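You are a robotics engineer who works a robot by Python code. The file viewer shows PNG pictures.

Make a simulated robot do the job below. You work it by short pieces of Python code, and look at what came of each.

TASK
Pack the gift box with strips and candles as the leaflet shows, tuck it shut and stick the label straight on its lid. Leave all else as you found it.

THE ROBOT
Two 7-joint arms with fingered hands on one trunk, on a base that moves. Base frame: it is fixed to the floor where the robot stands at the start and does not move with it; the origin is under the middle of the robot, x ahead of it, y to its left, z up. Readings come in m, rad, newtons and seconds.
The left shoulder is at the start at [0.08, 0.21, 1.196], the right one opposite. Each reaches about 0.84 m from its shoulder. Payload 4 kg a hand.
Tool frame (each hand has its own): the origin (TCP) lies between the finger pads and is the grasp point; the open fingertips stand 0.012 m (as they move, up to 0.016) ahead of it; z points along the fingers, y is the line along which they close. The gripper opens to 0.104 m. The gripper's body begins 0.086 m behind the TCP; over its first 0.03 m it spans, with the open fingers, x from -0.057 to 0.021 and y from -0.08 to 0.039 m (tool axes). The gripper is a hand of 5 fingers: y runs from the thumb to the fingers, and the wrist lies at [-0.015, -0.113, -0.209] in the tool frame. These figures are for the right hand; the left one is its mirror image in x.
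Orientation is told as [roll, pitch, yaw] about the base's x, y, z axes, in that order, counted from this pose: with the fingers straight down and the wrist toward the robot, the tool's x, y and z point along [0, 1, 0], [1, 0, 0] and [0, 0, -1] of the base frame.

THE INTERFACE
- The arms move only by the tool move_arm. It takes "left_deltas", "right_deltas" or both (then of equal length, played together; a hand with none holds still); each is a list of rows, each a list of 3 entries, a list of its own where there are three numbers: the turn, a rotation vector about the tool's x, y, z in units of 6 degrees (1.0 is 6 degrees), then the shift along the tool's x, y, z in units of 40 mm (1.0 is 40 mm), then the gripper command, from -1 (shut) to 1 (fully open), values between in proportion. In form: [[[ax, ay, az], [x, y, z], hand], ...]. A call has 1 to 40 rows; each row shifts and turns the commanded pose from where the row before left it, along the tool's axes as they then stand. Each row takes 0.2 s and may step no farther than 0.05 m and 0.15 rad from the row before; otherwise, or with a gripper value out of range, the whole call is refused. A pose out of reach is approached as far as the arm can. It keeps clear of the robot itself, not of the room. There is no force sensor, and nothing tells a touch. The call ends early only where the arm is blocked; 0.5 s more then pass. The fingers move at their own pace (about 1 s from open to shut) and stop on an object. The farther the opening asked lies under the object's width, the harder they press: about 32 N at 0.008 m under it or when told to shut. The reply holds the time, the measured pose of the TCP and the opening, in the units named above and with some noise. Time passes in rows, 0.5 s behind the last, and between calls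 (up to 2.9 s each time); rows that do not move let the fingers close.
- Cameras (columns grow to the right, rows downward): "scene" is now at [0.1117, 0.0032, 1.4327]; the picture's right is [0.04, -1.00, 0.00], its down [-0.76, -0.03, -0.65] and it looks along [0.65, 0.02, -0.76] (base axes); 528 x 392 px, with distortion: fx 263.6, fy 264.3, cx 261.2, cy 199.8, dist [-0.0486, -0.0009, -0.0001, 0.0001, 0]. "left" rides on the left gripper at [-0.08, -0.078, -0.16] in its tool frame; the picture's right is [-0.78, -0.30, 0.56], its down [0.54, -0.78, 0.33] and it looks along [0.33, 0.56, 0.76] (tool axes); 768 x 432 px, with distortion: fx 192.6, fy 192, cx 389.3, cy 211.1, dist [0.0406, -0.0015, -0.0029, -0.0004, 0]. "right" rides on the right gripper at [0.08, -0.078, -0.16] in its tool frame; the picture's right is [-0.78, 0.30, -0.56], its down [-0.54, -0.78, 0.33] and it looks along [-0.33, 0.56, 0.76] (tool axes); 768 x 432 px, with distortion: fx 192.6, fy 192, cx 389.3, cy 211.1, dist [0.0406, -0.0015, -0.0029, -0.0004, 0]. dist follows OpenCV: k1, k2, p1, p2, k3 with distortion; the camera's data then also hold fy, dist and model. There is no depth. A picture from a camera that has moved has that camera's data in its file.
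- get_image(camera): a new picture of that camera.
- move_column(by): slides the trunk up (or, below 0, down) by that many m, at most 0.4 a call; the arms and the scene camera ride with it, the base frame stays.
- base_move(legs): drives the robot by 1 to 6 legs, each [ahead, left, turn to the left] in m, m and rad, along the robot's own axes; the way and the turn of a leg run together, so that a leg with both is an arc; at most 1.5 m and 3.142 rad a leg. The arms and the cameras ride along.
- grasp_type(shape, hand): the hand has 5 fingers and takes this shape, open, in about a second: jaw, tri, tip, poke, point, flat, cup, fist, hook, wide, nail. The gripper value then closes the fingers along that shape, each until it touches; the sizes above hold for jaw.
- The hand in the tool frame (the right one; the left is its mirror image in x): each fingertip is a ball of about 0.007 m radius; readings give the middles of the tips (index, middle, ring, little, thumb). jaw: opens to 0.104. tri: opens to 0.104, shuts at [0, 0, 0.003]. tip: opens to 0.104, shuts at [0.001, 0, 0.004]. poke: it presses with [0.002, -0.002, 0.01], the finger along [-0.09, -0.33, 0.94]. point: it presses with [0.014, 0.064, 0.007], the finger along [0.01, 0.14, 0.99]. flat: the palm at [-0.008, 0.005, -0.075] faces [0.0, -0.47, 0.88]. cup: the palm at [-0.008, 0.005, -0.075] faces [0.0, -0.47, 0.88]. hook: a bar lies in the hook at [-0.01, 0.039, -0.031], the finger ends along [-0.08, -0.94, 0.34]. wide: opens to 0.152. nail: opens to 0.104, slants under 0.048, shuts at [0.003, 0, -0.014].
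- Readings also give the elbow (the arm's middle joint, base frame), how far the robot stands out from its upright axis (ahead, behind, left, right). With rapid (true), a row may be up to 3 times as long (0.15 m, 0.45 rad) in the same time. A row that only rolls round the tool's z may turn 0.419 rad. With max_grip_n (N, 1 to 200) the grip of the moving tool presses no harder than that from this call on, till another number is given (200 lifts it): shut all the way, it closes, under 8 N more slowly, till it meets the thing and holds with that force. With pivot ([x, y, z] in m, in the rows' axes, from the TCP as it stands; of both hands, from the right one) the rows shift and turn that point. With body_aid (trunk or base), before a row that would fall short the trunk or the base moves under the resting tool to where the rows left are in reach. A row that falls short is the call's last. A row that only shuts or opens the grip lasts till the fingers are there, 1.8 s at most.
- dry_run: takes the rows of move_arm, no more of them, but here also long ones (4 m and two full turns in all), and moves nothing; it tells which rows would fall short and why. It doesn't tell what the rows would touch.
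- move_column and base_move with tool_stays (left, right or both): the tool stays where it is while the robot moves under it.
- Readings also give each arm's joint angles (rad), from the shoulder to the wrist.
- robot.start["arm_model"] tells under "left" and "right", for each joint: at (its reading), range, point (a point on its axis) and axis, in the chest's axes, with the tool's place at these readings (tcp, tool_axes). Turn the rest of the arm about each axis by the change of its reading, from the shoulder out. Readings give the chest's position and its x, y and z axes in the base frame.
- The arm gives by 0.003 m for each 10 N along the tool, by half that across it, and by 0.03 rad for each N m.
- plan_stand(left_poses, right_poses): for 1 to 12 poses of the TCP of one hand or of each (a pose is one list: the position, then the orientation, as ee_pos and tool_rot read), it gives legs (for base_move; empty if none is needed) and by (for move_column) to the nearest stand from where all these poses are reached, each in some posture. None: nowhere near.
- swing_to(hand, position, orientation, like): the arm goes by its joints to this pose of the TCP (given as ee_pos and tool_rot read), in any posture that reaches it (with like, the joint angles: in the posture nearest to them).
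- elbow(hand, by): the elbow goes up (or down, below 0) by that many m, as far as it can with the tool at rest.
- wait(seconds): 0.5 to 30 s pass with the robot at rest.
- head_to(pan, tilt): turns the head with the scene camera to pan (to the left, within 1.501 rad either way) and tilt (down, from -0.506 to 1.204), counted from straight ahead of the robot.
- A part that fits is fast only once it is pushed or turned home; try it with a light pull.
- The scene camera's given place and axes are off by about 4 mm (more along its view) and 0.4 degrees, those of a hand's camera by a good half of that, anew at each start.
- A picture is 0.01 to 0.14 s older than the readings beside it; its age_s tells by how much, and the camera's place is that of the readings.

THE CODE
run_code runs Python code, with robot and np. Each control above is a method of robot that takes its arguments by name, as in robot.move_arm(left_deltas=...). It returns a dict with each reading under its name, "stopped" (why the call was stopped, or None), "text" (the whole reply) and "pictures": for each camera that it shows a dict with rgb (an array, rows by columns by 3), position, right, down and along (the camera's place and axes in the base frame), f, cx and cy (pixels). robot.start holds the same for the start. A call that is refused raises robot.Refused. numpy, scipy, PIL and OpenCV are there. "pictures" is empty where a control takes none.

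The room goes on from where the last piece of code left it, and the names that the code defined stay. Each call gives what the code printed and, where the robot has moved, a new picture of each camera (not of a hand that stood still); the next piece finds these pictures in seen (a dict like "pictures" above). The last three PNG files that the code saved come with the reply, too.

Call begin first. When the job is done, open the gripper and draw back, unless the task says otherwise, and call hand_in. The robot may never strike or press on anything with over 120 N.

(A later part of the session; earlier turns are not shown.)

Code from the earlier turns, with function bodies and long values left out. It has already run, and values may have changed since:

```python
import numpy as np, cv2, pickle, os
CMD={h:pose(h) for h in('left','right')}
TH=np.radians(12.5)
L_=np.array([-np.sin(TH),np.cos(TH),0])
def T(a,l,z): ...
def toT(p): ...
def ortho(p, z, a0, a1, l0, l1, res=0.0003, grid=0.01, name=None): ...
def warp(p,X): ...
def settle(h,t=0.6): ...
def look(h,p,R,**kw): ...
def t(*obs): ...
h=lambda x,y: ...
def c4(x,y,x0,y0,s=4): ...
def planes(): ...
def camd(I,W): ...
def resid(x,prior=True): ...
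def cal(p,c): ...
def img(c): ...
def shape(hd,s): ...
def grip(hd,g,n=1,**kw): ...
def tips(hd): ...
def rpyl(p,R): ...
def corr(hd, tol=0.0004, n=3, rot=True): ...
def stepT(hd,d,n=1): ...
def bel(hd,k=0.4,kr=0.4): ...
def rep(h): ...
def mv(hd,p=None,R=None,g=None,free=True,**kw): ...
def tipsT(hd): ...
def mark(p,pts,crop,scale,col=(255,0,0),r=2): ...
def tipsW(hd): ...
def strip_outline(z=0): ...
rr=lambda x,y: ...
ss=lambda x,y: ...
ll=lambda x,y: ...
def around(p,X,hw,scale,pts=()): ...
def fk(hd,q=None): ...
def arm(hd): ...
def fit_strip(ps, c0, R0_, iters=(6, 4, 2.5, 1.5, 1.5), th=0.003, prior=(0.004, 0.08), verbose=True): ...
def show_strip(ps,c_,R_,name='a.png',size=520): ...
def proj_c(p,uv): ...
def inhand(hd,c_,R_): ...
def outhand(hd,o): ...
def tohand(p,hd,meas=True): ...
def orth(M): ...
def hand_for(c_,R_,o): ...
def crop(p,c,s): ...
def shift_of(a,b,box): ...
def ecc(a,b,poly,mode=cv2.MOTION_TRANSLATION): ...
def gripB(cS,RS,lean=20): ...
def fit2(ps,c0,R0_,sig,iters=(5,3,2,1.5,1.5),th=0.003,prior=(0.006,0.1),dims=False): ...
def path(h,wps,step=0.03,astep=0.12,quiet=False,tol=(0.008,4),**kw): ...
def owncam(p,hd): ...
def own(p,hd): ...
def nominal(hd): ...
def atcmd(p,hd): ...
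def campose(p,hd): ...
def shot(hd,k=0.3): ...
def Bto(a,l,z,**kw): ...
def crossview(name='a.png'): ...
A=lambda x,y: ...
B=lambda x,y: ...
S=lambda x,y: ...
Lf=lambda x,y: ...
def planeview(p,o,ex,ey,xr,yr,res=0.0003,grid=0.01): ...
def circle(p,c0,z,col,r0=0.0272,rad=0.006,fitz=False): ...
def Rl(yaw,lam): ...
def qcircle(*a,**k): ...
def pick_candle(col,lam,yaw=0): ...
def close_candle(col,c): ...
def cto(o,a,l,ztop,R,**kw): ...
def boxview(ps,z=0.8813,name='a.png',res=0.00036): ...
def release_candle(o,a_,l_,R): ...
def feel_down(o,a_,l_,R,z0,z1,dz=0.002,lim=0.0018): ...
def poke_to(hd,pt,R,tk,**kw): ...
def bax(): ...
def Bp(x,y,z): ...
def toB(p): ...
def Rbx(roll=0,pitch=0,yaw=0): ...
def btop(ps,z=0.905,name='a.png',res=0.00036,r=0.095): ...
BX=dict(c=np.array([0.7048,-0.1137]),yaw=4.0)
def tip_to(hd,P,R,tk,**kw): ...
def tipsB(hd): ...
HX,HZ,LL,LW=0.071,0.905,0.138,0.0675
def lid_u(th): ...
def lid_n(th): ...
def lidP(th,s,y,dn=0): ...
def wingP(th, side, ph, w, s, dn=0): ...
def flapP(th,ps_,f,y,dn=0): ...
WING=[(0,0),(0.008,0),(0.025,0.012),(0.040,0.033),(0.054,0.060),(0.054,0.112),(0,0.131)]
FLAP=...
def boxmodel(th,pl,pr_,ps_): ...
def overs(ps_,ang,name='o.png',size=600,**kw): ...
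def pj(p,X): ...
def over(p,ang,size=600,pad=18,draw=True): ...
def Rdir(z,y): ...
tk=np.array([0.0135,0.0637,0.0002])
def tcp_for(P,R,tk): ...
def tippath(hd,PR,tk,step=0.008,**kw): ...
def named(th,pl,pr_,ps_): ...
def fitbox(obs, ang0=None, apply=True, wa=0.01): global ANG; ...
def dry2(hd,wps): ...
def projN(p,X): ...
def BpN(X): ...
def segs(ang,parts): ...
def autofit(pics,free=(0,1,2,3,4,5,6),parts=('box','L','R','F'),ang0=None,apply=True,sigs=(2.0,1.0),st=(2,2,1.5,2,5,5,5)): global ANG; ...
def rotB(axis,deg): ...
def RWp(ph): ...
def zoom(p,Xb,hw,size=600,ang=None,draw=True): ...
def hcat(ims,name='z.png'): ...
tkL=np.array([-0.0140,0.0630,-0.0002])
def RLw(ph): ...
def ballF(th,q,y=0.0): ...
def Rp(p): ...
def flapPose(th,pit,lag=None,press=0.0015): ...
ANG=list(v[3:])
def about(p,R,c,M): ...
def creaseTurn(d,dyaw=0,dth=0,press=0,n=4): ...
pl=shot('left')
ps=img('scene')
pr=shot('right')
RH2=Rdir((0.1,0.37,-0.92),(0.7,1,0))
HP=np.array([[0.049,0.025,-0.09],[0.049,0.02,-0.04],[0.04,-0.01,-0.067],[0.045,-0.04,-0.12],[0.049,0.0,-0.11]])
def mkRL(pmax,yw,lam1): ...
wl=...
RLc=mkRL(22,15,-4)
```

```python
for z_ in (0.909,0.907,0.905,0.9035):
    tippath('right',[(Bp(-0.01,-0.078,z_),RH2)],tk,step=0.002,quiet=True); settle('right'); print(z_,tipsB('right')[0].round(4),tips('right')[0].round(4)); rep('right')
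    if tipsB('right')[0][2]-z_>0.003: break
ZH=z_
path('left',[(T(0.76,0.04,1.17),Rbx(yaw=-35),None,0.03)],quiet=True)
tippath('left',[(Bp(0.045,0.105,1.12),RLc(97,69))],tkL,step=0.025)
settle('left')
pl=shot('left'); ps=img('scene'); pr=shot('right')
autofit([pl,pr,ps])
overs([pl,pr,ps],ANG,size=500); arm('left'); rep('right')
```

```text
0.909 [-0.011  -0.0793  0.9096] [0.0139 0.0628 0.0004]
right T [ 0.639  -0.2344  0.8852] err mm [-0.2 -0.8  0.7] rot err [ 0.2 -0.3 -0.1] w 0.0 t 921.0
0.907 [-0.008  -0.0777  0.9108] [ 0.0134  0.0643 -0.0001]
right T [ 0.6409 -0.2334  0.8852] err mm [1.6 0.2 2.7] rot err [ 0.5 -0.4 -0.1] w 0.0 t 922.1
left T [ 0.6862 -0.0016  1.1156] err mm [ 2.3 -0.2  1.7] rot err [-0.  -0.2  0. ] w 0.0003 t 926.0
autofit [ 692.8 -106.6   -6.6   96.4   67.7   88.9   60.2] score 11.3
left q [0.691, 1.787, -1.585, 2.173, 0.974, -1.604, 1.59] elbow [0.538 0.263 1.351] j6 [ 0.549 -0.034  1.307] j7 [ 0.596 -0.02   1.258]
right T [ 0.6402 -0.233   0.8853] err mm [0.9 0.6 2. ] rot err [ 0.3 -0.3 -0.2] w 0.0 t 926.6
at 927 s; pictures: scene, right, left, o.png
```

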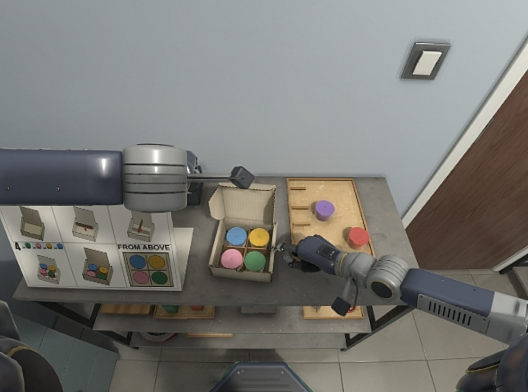

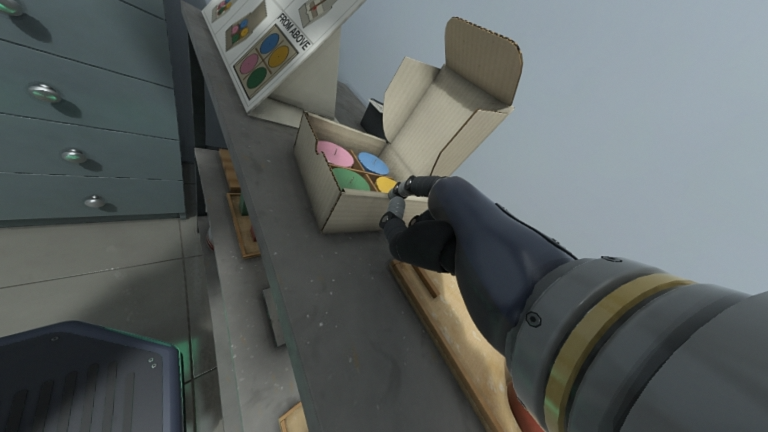

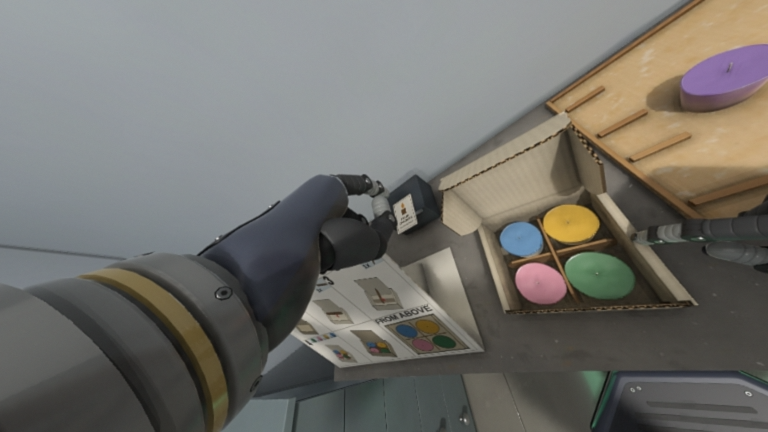

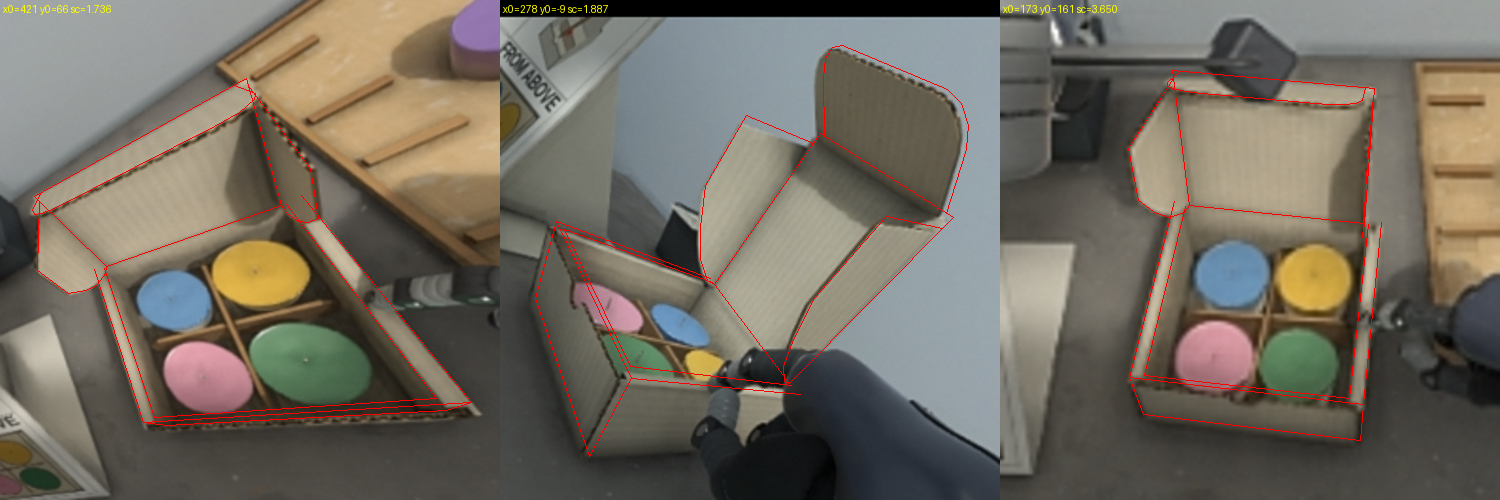

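```python
def boxmodel(th,pl,pr_,ps_):
    L=[]
    L.append([lidP(th,0,LW),lidP(th,LL,LW),lidP(th,LL,-LW),lidP(th,0,-LW),lidP(th,0,LW)])
    L.append([wingP(th,1,pl,w,s) for w,s in WING]); L.append([wingP(th,-1,pr_,w,s) for w,s in WING])
    L.append([flapP(th,ps_,f,y) for f,y in FLAP])
    L.append([np.array(v) for v in [(0.07,0.0705,HZ),(-0.07,0.0705,HZ),(-0.07,-0.0705,HZ),(0.07,-0.0705,HZ)]])
    L.append([np.array(v) for v in [(0.073,0.080,HZ),(-0.073,0.080,HZ),(-0.073,-0.080,HZ),(0.073,-0.080,HZ)]])
    L.append([np.array(v) for v in [(-0.073,0.080,HZ),(-0.073,0.080,0.84),(-0.073,-0.080,0.84),(-0.073,-0.080,HZ)]])
    return L
WING=[(0,0.0015),(0.010,0.0035),(0.020,0.010),(0.030,0.019),(0.040,0.033),(0.0535,0.059),(0.0535,0.112),(0,0.131)]
for HZ in (0.900,0.9015,0.903,0.905):
    BX['c']=[0.691,-0.1065]; BX['yaw']=-6.8
    print(HZ,end=' '); autofit([pl,pr,ps],ang0=[97.5,69,88,66],apply=False,sigs=(1.5,1.0))
HZ=0.903
autofit([pl,pr,ps],ang0=[97.5,69,88,66],sigs=(1.5,1.0))
overs([pl,pr,ps],ANG,size=600)
```

```text
0.9 autofit [ 693.1 -106.5   -6.8   96.9   64.2   88.6   58.8] score 11.54
0.9015 autofit [ 693.  -106.7   -6.7   96.5   65.    88.9   61.7] score 11.56
0.903 autofit [ 693.  -106.9   -6.7   96.2   65.6   89.1   58.1] score 11.52
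0.905 autofit [ 692.5 -106.4   -6.5   97.    67.7   88.3   61.7] score 11.18
autofit [ 693.  -106.9   -6.7   96.2   65.6   89.1   58.1] score 11.52
at 927 s; pictures: o.png
```

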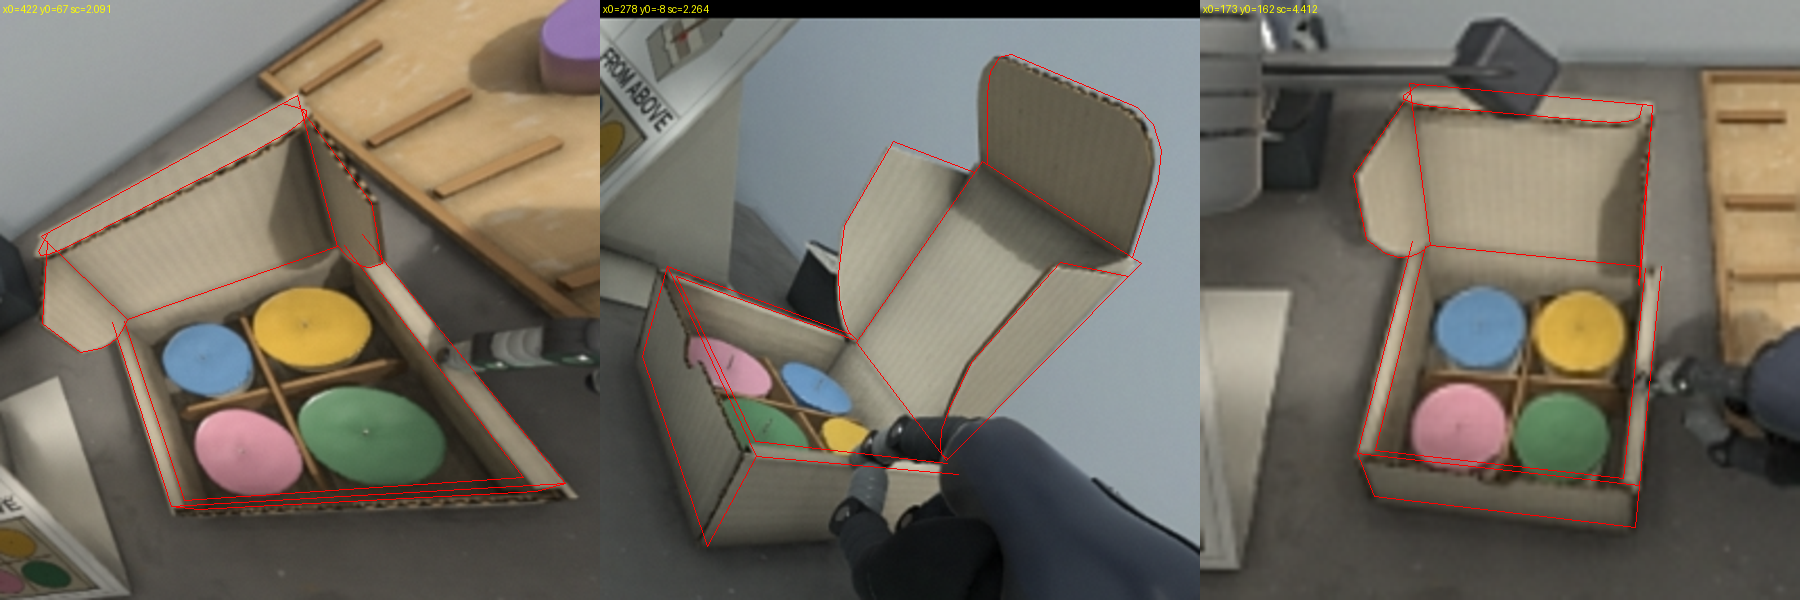

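```python
BX['c']=[0.6918,-0.1066]; BX['yaw']=-6.8; ANG=[97,68,88,64]
def LW_(th,ph): return (Bp(*wingP(th,1,ph,0.038,0.093,-0.0085)),RLc(th,ph))
P_,R_=LW_(97,59)
tippath('left',[(P_+[0,0,0.06],R_),(P_,R_)],tkL,step=0.012)
tippath('left',[LW_(97,68),LW_(96,80),LW_(95,95)],tkL,step=0.004)
tippath('left',[LW_(t_,95) for t_ in (88,80,72,62)],tkL,step=0.005)
settle('left')
pl=shot('left'); ps=img('scene'); pr=shot('right')
autofit([pl,pr,ps],ang0=[62,94,88,64],apply=False)
overs([pl,pr,ps],[62,94,88,64],size=600); arm('left'); rep('right')
```

```text
left T [ 0.694  -0.0146  0.9929] err mm [ 1.  -1.2  0.3] rot err [-0.2 -0.  -0.2] w 0.0003 t 929.2
left T [ 0.6788 -0.0332  0.9934] err mm [2.1 1.7 0.6] rot err [-0.3  0.   0. ] w 0.0959 t 931.2
left T [ 0.6328 -0.0303  0.9526] err mm [1.7 0.2 1. ] rot err [-0.2 -0.  -0.3] w 0.0959 t 935.0
autofit [ 690.2 -105.7   -6.8   51.   103.   103.7   70.6] score 10.33
left q [0.735, 1.297, -2.295, 2.229, 0.017, -1.478, 2.126] elbow [0.529 0.268 1.219] j6 [ 0.47  -0.013  1.129] j7 [ 0.524 -0.012  1.084]
right T [ 0.6393 -0.2346  0.8856] err mm [-0.2 -1.1  1.6] rot err [ 0.3 -0.3 -0.1] w 0.0 t 935.6
at 936 s; pictures: scene, left, o.png
```

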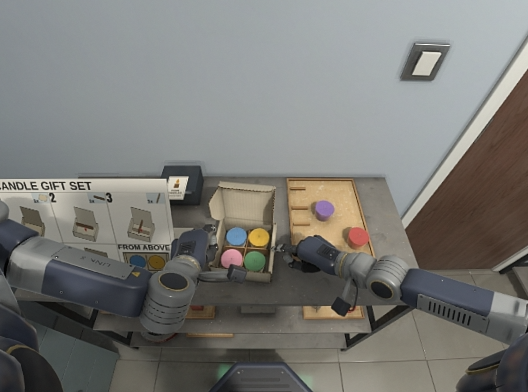

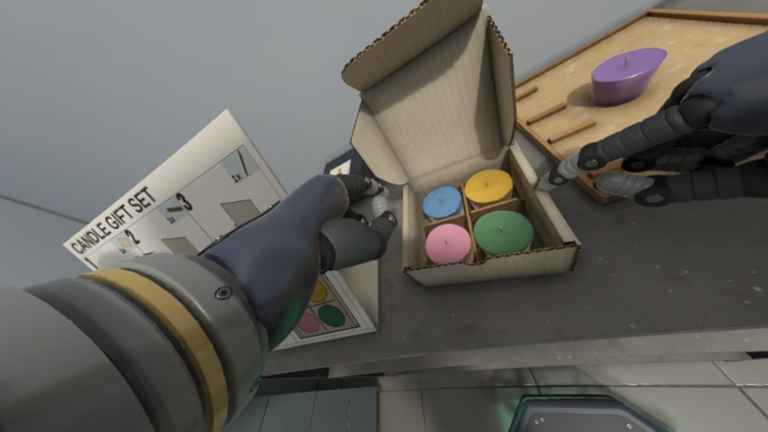

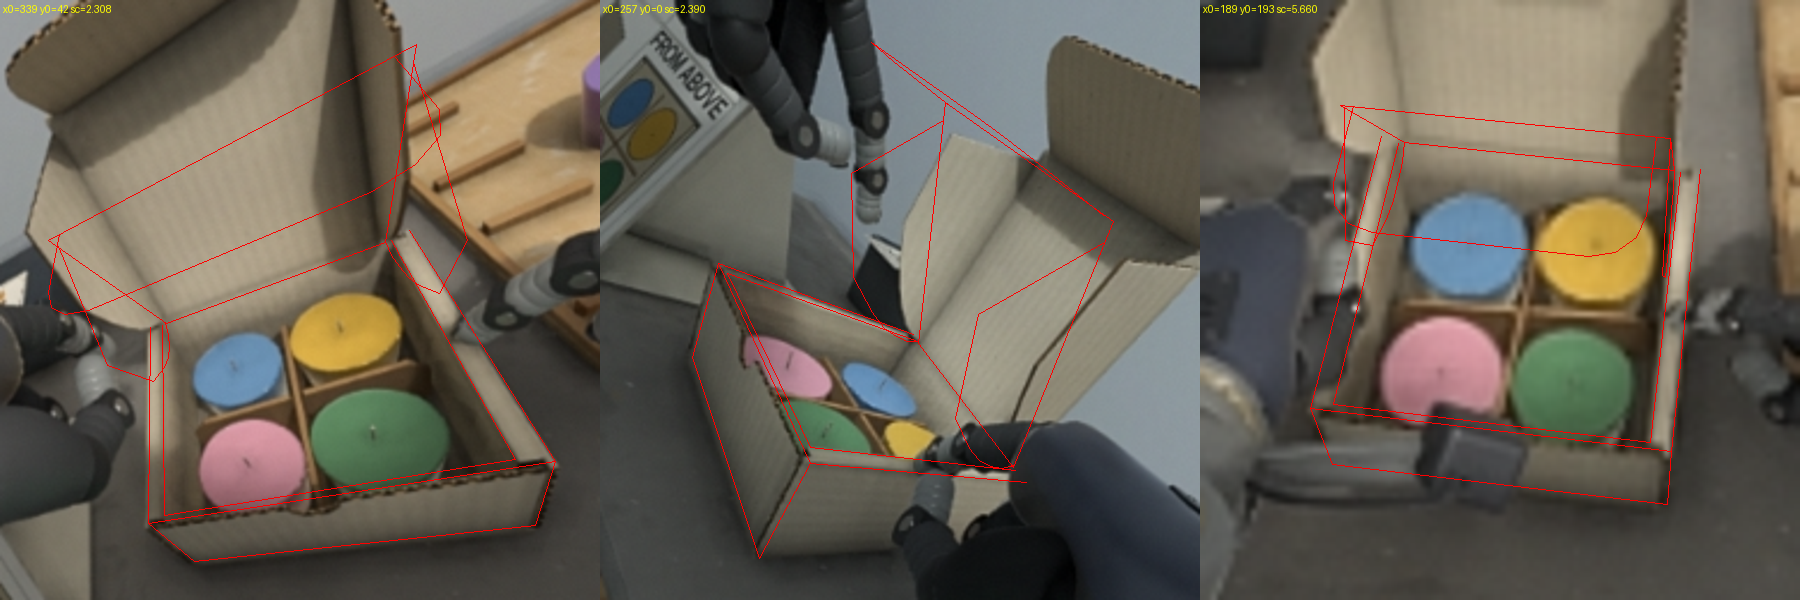

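```python
autofit([pl,pr,ps],ang0=[96.5,68,88,64],sigs=(1.5,1.0))
th=ANG[0]
def RLo(ph):
    pit=np.radians(np.interp(ph,[60,110],[12,24])); lam=np.radians(np.interp(ph,[60,95],[8,-3]))
    return Rdir((np.sin(pit),np.sin(lam),-np.cos(pit)),(1,np.tan(np.radians(15)),0))
def LO(ph): return (Bp(*wingP(th,1,ph,0.041,0.085,-0.0085)),RLo(ph))
wl=[(Bp(0.0,0.095,0.985),RLo(60)),(Bp(0.025,0.104,0.99),RLo(60)),LO(58)]+[LO(p_) for p_ in (70,85,100,112,122)]
dry2('left',[(tcp_for(P,R,tkL),R,0) for P,R in wl])
o=[]
for P,R in wl:
    W_=np.array([toT(tcp_for(P,R,tkL)+R@v) for v in HP])
    dn=(W_[:,0]-0.56)*-0.77+(W_[:,2]-0.88)*0.639; dl=0.055-W_[:,1]
    o.append(int((np.hypot(np.maximum(dn,0),np.maximum(dl,0))*1000-10).min()))
print(o, [toB(P).round(3) for P,R in wl], wingP(th,1,ANG[1],0.054,0.085))
```

```text
autofit [ 690.7 -105.8   -7.2   96.8   67.5   87.4   66.1] score 10.7
every row is in reach
[17, 0, 8, 12, 19, 29, 38, 45] [array([0.   , 0.095, 0.985]), array([0.025, 0.104, 0.99 ]), array([0.051, 0.096, 0.991]), array([0.046, 0.09 , 0.992]), array([0.041, 0.08 , 0.992]), array([0.039, 0.069, 0.992]), array([0.04 , 0.06 , 0.992]), array([0.042, 0.053, 0.992])] [0.0315 0.0882 0.9933]
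at 936 s; pictures: scene
```

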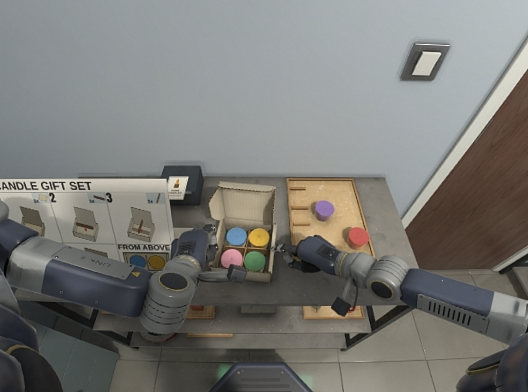

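```python
P_,R_=LO(58)
tippath('left',[(Bp(0.0,0.085,1.05),RLc(97,69)),(P_+[0,0,0.07],RLc(97,69)),(P_,RLc(97,69))],tkL,step=0.014)
tippath('left',[LO(p_) for p_ in (68,78,88,98,106,114,122)],tkL,step=0.004)
settle('left')
pl=shot('left'); ps=img('scene'); pr=shot('right')
autofit([pl,pr,ps],ang0=[th+1,120,88,65],apply=False)
overs([pl,pr,ps],[th+1,121,88,65],size=500,name='o1.png'); rep('right')
tippath('left',[LO(p_) for p_ in (110,96,84,74)],tkL,step=0.005)
settle('left')
pl=shot('left'); ps=img('scene'); pr=shot('right')
autofit([pl,pr,ps],ang0=[th,86,88,65])
overs([pl,pr,ps],ANG,size=500,name='o2.png')
```

```text
left T [ 0.6906 -0.0105  0.9849] err mm [ 1.1 -0.5  0. ] rot err [ 0.  -0.1 -0. ] w 0.0959 t 939.3
left T [ 0.6805 -0.0549  0.9659] err mm [ 0.4  1.8 -0.1] rot err [-0.3 -0.3  0.3] w 0.0959 t 943.3
autofit [ 689.2 -105.9   -7.2   97.4  121.5   89.4   56.1] score 10.3
right T [ 0.6396 -0.2345  0.8849] err mm [-0.1 -1.   0.7] rot err [ 0.2 -0.2 -0. ] w 0.0 t 944.0
left T [ 0.6838 -0.0206  0.9761] err mm [ 0.2 -1.1  1.7] rot err [ 0.1  0.2 -0.3] w 0.0 t 946.5
autofit [ 690.6 -105.5   -7.2   98.9   82.5   87.2   61.9] score 10.75
at 947 s; pictures: scene, left, o1.png, o2.png
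```

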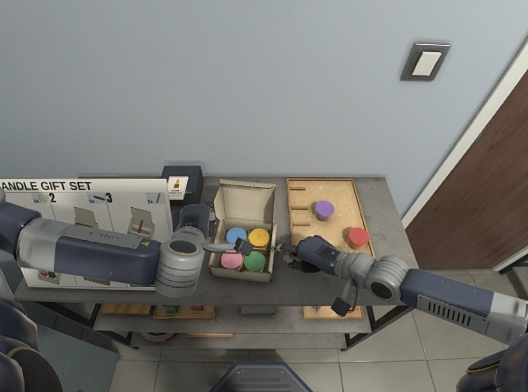

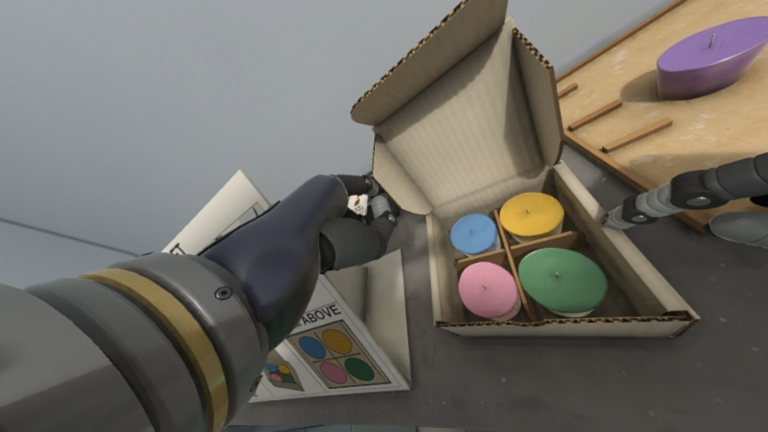

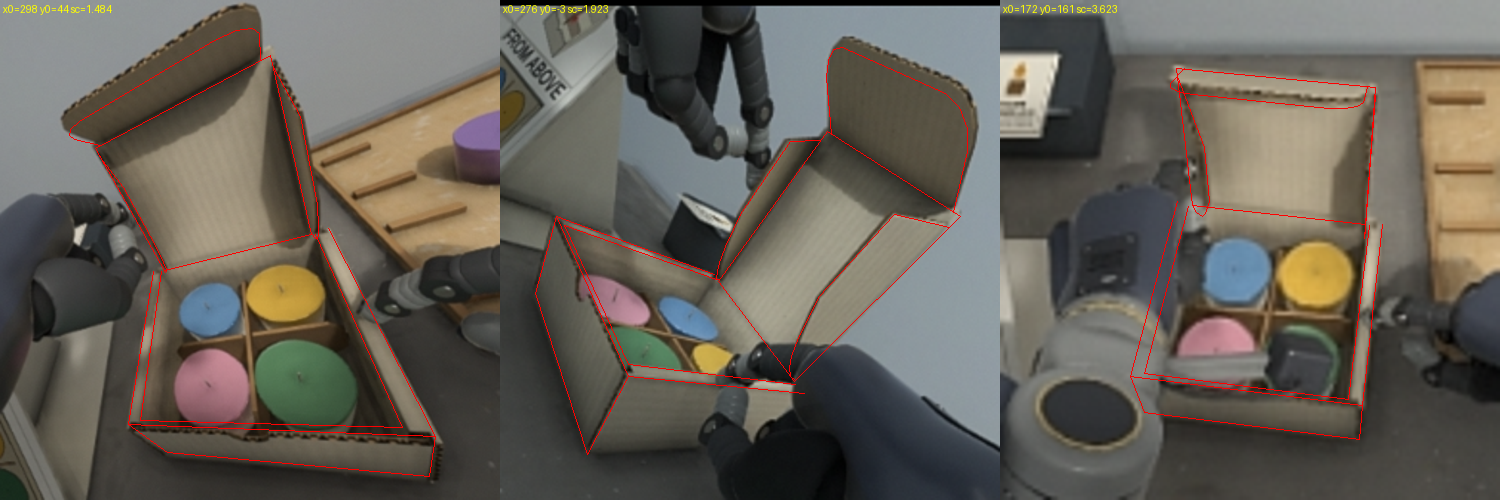

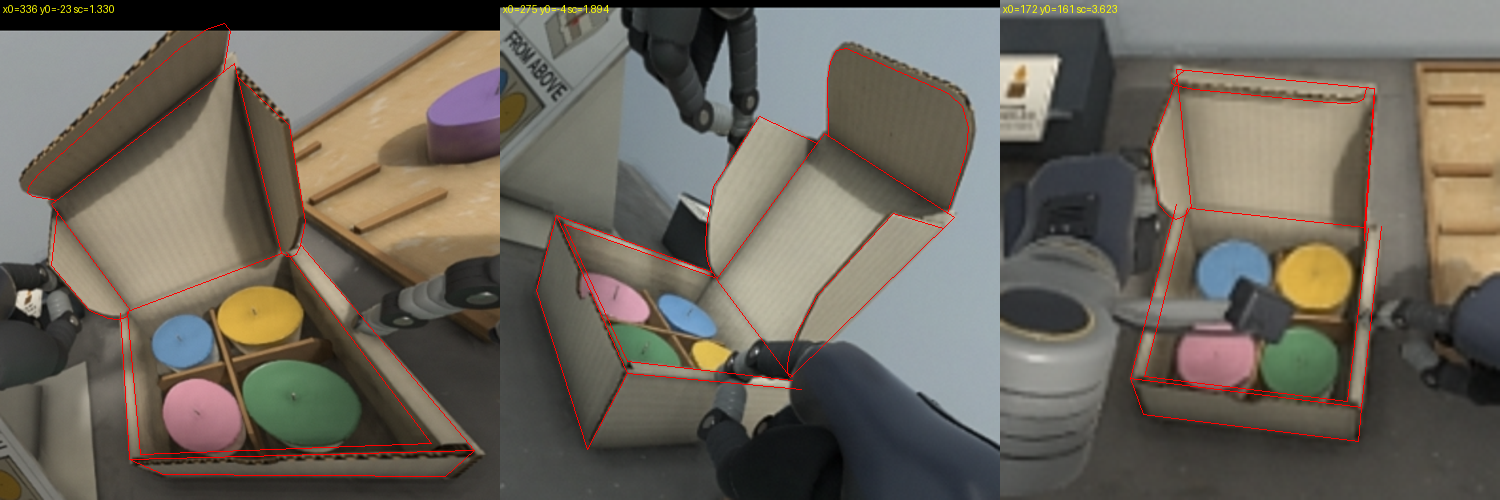

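```python
ZH-=0.001
pR,RR=CMD['right']; path('right',[(pR-[0,0,0.001],RR,None,0.002)],quiet=True)
th=98
tippath('left',[LO(p_) for p_ in (84,96,106,116,124,131)],tkL,step=0.004)
settle('left')
tippath('left',[LO(p_) for p_ in (118,104,90,76)],tkL,step=0.005)
P_,R_=LO(76)
tippath('left',[(P_+[0,0,0.03]+(Bp(-0.01,0,0)-Bp(0,0,0)),R_)],tkL,step=0.01)
settle('left')
pl=shot('left'); ps=img('scene'); pr=shot('right')
autofit([pl,pr,ps],ang0=[th,90,88,59])
overs([pl,pr,ps],ANG,size=600,name='o2.png')
```

```text
left T [ 0.6838 -0.0617  0.9673] err mm [-0.   1.3  1.1] rot err [-0.1  0.1  0.2] w 0.0 t 950.6
left T [ 0.6853 -0.021   0.9745] err mm [ 0.6 -0.1 -0. ] rot err [-0.1 -0.1 -0.1] w 0.0961 t 953.7
left T [ 0.6756 -0.0192  1.0057] err mm [0.8 0.5 1.2] rot err [-0.1 -0.1 -0.1] w 0.0961 t 955.0
autofit [ 690.7 -105.8   -7.1  100.    90.9   86.7   58.8] score 11.03
at 956 s; pictures: scene, right, left, o2.png
```

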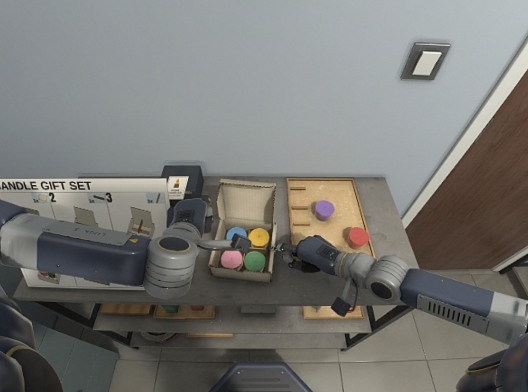

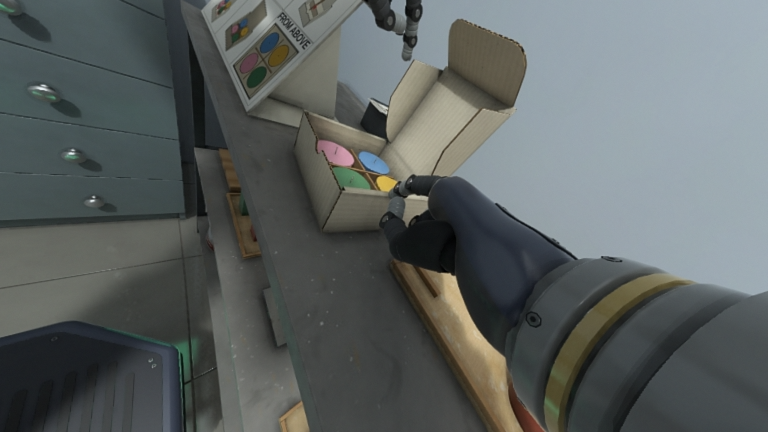

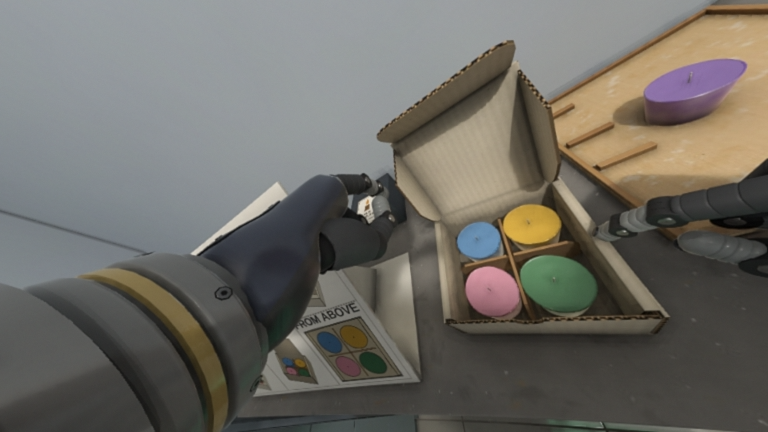

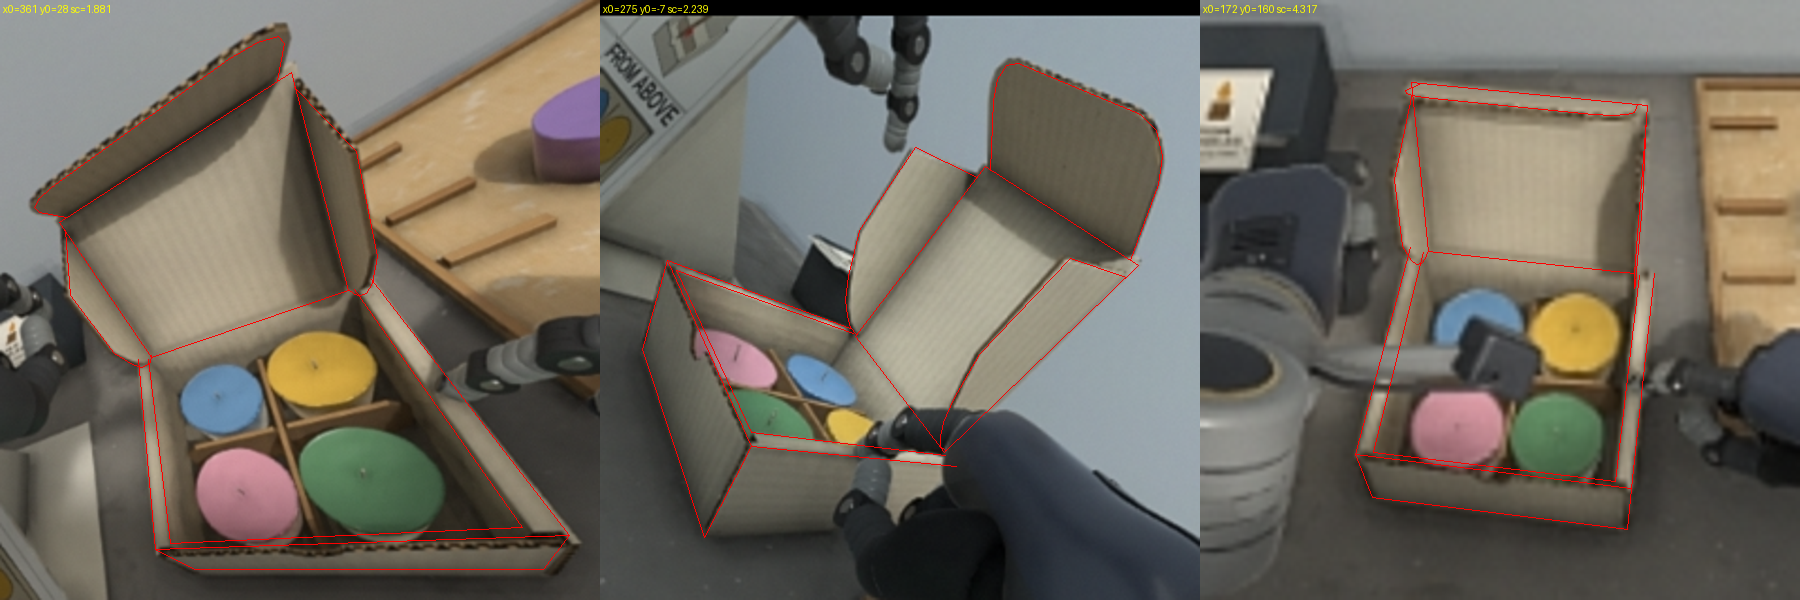

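```python
SPH=np.array([[0.0135,0.0637,0,0.007],[0.013,0.061,-0.02,0.008],[0.012,0.058,-0.04,0.009],[0.010,0.053,-0.062,0.010],[0.008,0.048,-0.085,0.012],
 [0.018,0.031,-0.026,0.008],[0.012,0.005,-0.04,0.011],[0.007,-0.013,-0.055,0.014],[0.003,-0.03,-0.07,0.018],[0,-0.035,-0.11,0.018]]
 +[[x,0.025,-0.045,0.010] for x in (-0.011,-0.028,-0.045)]+[[x,0.033,-0.09,0.011] for x in (-0.011,-0.028,-0.047)]+[[x,-0.008,-0.06,0.008] for x in (-0.01,-0.025,-0.037)]
 +[[-0.015,-0.035,-0.125,0.04],[-0.015,-0.08,-0.175,0.042],[-0.015,-0.113,-0.209,0.045],[-0.015,-0.156,-0.266,0.05],[0.08,-0.078,-0.16,0.025]])
def sph(hd,p,R):
    S_=SPH.copy()
    if hd=='left': S_[:,0]*=-1
    return p+S_[:,:3]@R.T,S_[:,3]
def clr_leaf(W,r):
    Q=np.array([toT(w) for w in W]); e=np.array([0.639,0.77]); d_=Q[:,[0,2]]-[0.56,0.88]; s_=np.clip(d_@e,0,0.29); dn=np.linalg.norm(d_-s_[:,None]*e,axis=1)
    return (np.hypot(dn,np.maximum(0.055-Q[:,1],0))-r).min()
def boxpts(th,ps_):
    X=[lidP(th,s,y) for s in np.arange(0,0.1381,0.006) for y in np.linspace(-LW,LW,24)]+[flapP(th,ps_,f,y) for f in np.linspace(0,0.056,10) for y in np.linspace(-0.06,0.06,22)]
    X+=[(x,y,HZ) for x in np.linspace(-0.073,0.073,20) for y in (-0.078,0.078)]+[(-0.072,y,z) for y in np.linspace(-0.08,0.08,24) for z in (HZ-0.002,HZ-0.02)]
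    return BpN(np.array(X))
def clr_box(W,r,th,ps_,skip=2):
    X=boxpts(th,ps_); D=np.linalg.norm(W[skip:,None]-X[None],axis=2).min(1)-r[skip:]-0.0015; return D.min(),int(D.argmin())+skip
def clr_hands(A,B): return (np.linalg.norm(A[0][:,None]-B[0][None],axis=2)-A[1][:,None]-B[1][None]).min()
HR=sph('right',*CMD['right'])
def RLl(th):
    f=np.clip((100-th)/70,0,1); yw=np.radians(-90+35*f)
    return Rdir((-0.17+0.17*f,-0.05+0.05*f,-0.98),(np.cos(yw),np.sin(yw),0))
def LLd(th,s=0.125,y=0.0): return (Bp(*lidP(th,s,y,-0.0085)),RLl(th))
for t_ in (104,90,75,60,45,35,25):
    P,R=LLd(t_); A_=sph('left',tcp_for(P,R,tkL),R)
    print(t_,'leaf',round(clr_leaf(*A_)*1000),'box',np.round(clr_box(*A_,min(t_,100),57),3),'hands',round(clr_hands(A_,HR)*1000))
P,R=LLd(104)
wl=[(Bp(0.03,0.09,1.12),RLc(97,69)),(P+[0,0,0.09],R),(P,R)]+[LLd(t_) for t_ in (90,75,60,45,30)]
dry2('left',[(tcp_for(P,R,tkL),R,0) for P,R in wl])
```

```text
Traceback (most recent call last):
  File "code144", line 26, in <module>
    print(t_,'leaf',round(clr_leaf(*A_)*1000),'box',np.round(clr_box(*A_,min(t_,100),57),3),'hands',round(clr_hands(A_,HR)*1000))
                          ~~~~~~~~^^^^^
  File "code144", line 10, in clr_leaf
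    Q=np.array([toT(w) for w in W]); e=np.array([0.639,0.77]); d_=Q[:,[0,2]]-[0.56,0.88]; s_=np.clip(d_@e,0,0.29); dn=np.linalg.norm(d_-s_[:,None]*e,axis=1)
                ~~~^^^
  File "code7", line 16, in toT
    def toT(p): return np.array([p@A_,p@L_,p[2]])
                                 ~^~~
ValueError: setting an array element with a sequence. The requested array has an inhomogeneous shape after 2 dimensions. The detected shape was (2, 24) + inhomogeneous part.
at 956 s; pictures: none, as the robot has not moved
```

```python
print(L_, TH)
A_=np.array([L_[1],-L_[0],0.0]); print(A_, toT(CMD['left'][0]), toB(CMD['right'][0]+CMD['right'][1]@tk))
for t_ in (104,90,75,60,45,35,25):
    P,R=LLd(t_); HL=sph('left',tcp_for(P,R,tkL),R)
    print(t_,'leaf',round(clr_leaf(*HL)*1000),'box',np.round(clr_box(*HL,min(t_,100),57),3),'hands',round(clr_hands(HL,HR)*1000))
P,R=LLd(104)
wl=[(Bp(0.03,0.09,1.12),RLc(97,69)),(P+[0,0,0.09],R),(P,R)]+[LLd(t_) for t_ in (90,75,60,45,30)]
dry2('left',[(tcp_for(P,R,tkL),R,0) for P,R in wl])
```

```text
[-0.2164  0.9763  0.    ] 0.2181661564992912
[0.9763 0.2164 0.    ] [ 0.6743 -0.0195  1.0049] [-0.009  -0.079   0.9088]
104 leaf 65 box [0.007 5.   ] hands 162
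90 leaf 67 box [0.004 5.   ] hands 145
75 leaf 41 box [0.006 5.   ] hands 127
60 leaf 32 box [0.01 5.  ] hands 110
45 leaf 46 box [0.014 5.   ] hands 97
35 leaf 54 box [0.016 5.   ] hands 90
25 leaf 56 box [0.019 5.   ] hands 84
every row is in reach
at 956 s; pictures: scene
```

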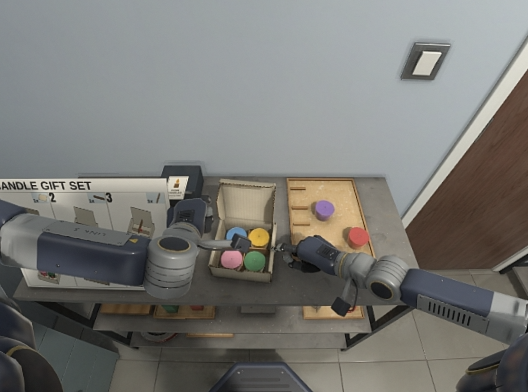

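```python
P,R=LLd(104)
tippath('left',[(Bp(0.03,0.09,1.125),RLc(97,69)),(P+[0,0,0.095],R)],tkL,step=0.02)
tippath('left',[(P,R)],tkL,step=0.015)
tippath('left',[LLd(t_) for t_ in (97,90,82,74,66,58)],tkL,step=0.006)
settle('left')
pl=shot('left'); ps=img('scene'); pr=shot('right')
autofit([pl,pr,ps],ang0=[58,90,88,57])
overs([pl,pr,ps],ANG,size=600); rep('right'); arm('left')
```

```text
left T [ 0.822  -0.0582  1.1119] err mm [1.8 0.3 0.4] rot err [-0.1 -0.   0. ] w 0.0961 t 960.5
left T [ 0.8227 -0.0581  1.0162] err mm [ 2.5  0.3 -0.3] rot err [ 0.1 -0.2  0.1] w 0.0961 t 962.6
left T [ 0.7038 -0.0424  1.0136] err mm [2.9 0.3 0.9] rot err [-0.2 -0.3  0.1] w 0.0 t 967.7
autofit [ 691.1 -105.2   -7.    57.5   89.2   98.7   50. ] score 10.34
right T [ 0.6393 -0.2348  0.8846] err mm [-0.5 -0.7  0.9] rot err [ 0.1 -0.   0. ] w 0.0004 t 968.3
left q [0.855, 1.229, -1.471, 1.625, 1.655, -1.187, -0.634] elbow [0.493 0.287 1.183] j6 [0.702 0.075 1.223] j7 [0.708 0.033 1.167]
at 968 s; pictures: scene, right, left, o.png
```

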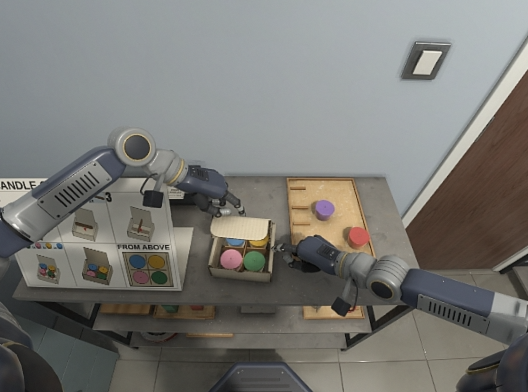

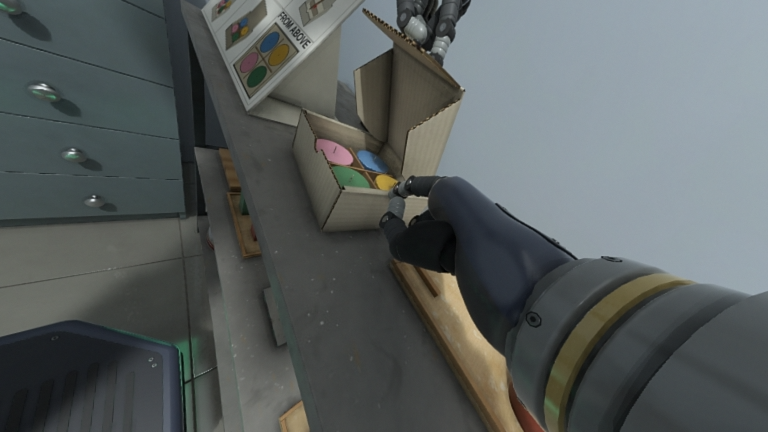

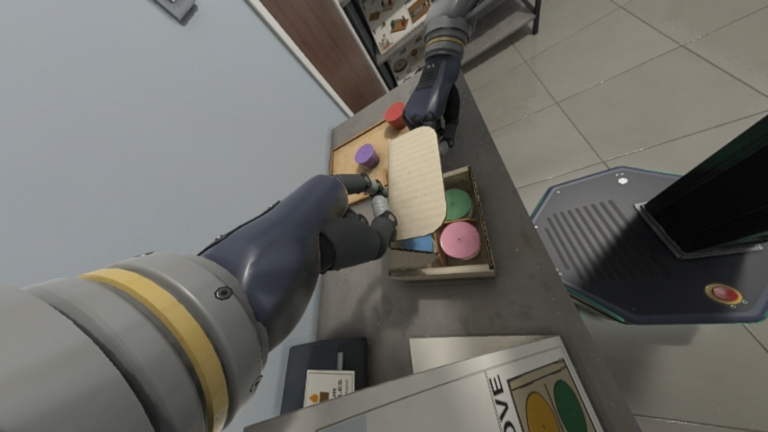

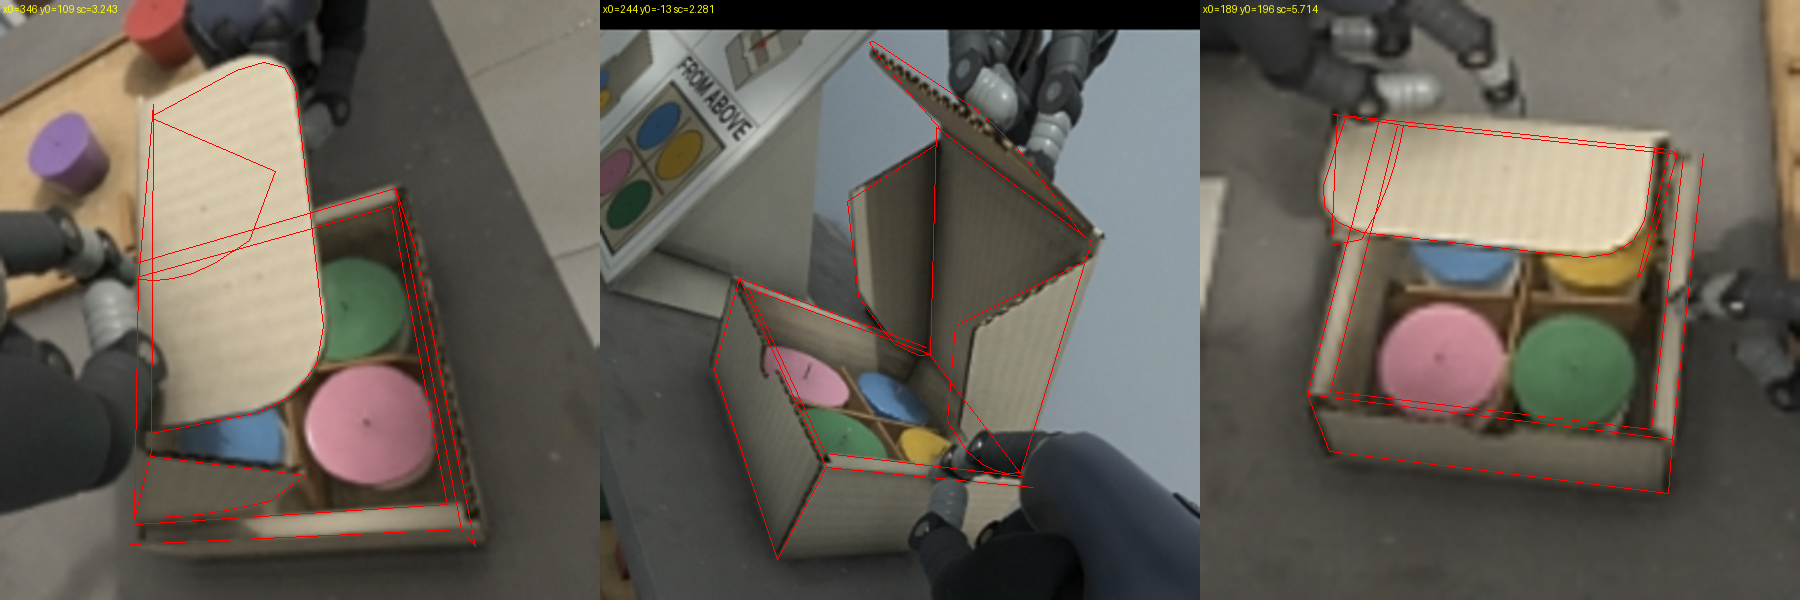

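```python
tippath('left',[LLd(t_) for t_ in (54,50,47,44)],tkL,step=0.003)
settle('left')
pl=shot('left'); ps=img('scene'); pr=shot('right')
ANG=[44,89.5,88.5,55]
hcat([over(pl,ANG,600,draw=False),over(pr,ANG,600,draw=False),over(ps,ANG,600,draw=False)],'o0.png')
overs([pl,pr,ps],ANG,size=600); rep('right'); rep('left')
```

```text
left T [ 0.6695 -0.0388  0.9961] err mm [0.8 0.9 0.4] rot err [-0.3  0.2  0.2] w 0.0 t 971.6
right T [ 0.6392 -0.235   0.8845] err mm [-0.6 -0.6  0.8] rot err [0.1 0.  0. ] w 0.0004 t 972.2
left T [ 0.6696 -0.0387  0.996 ] err mm [0.7 0.9 0.5] rot err [-0.3  0.1  0.1] w 0.0963 t 972.2
at 972 s; pictures: scene, left, o0.png, o.png
```

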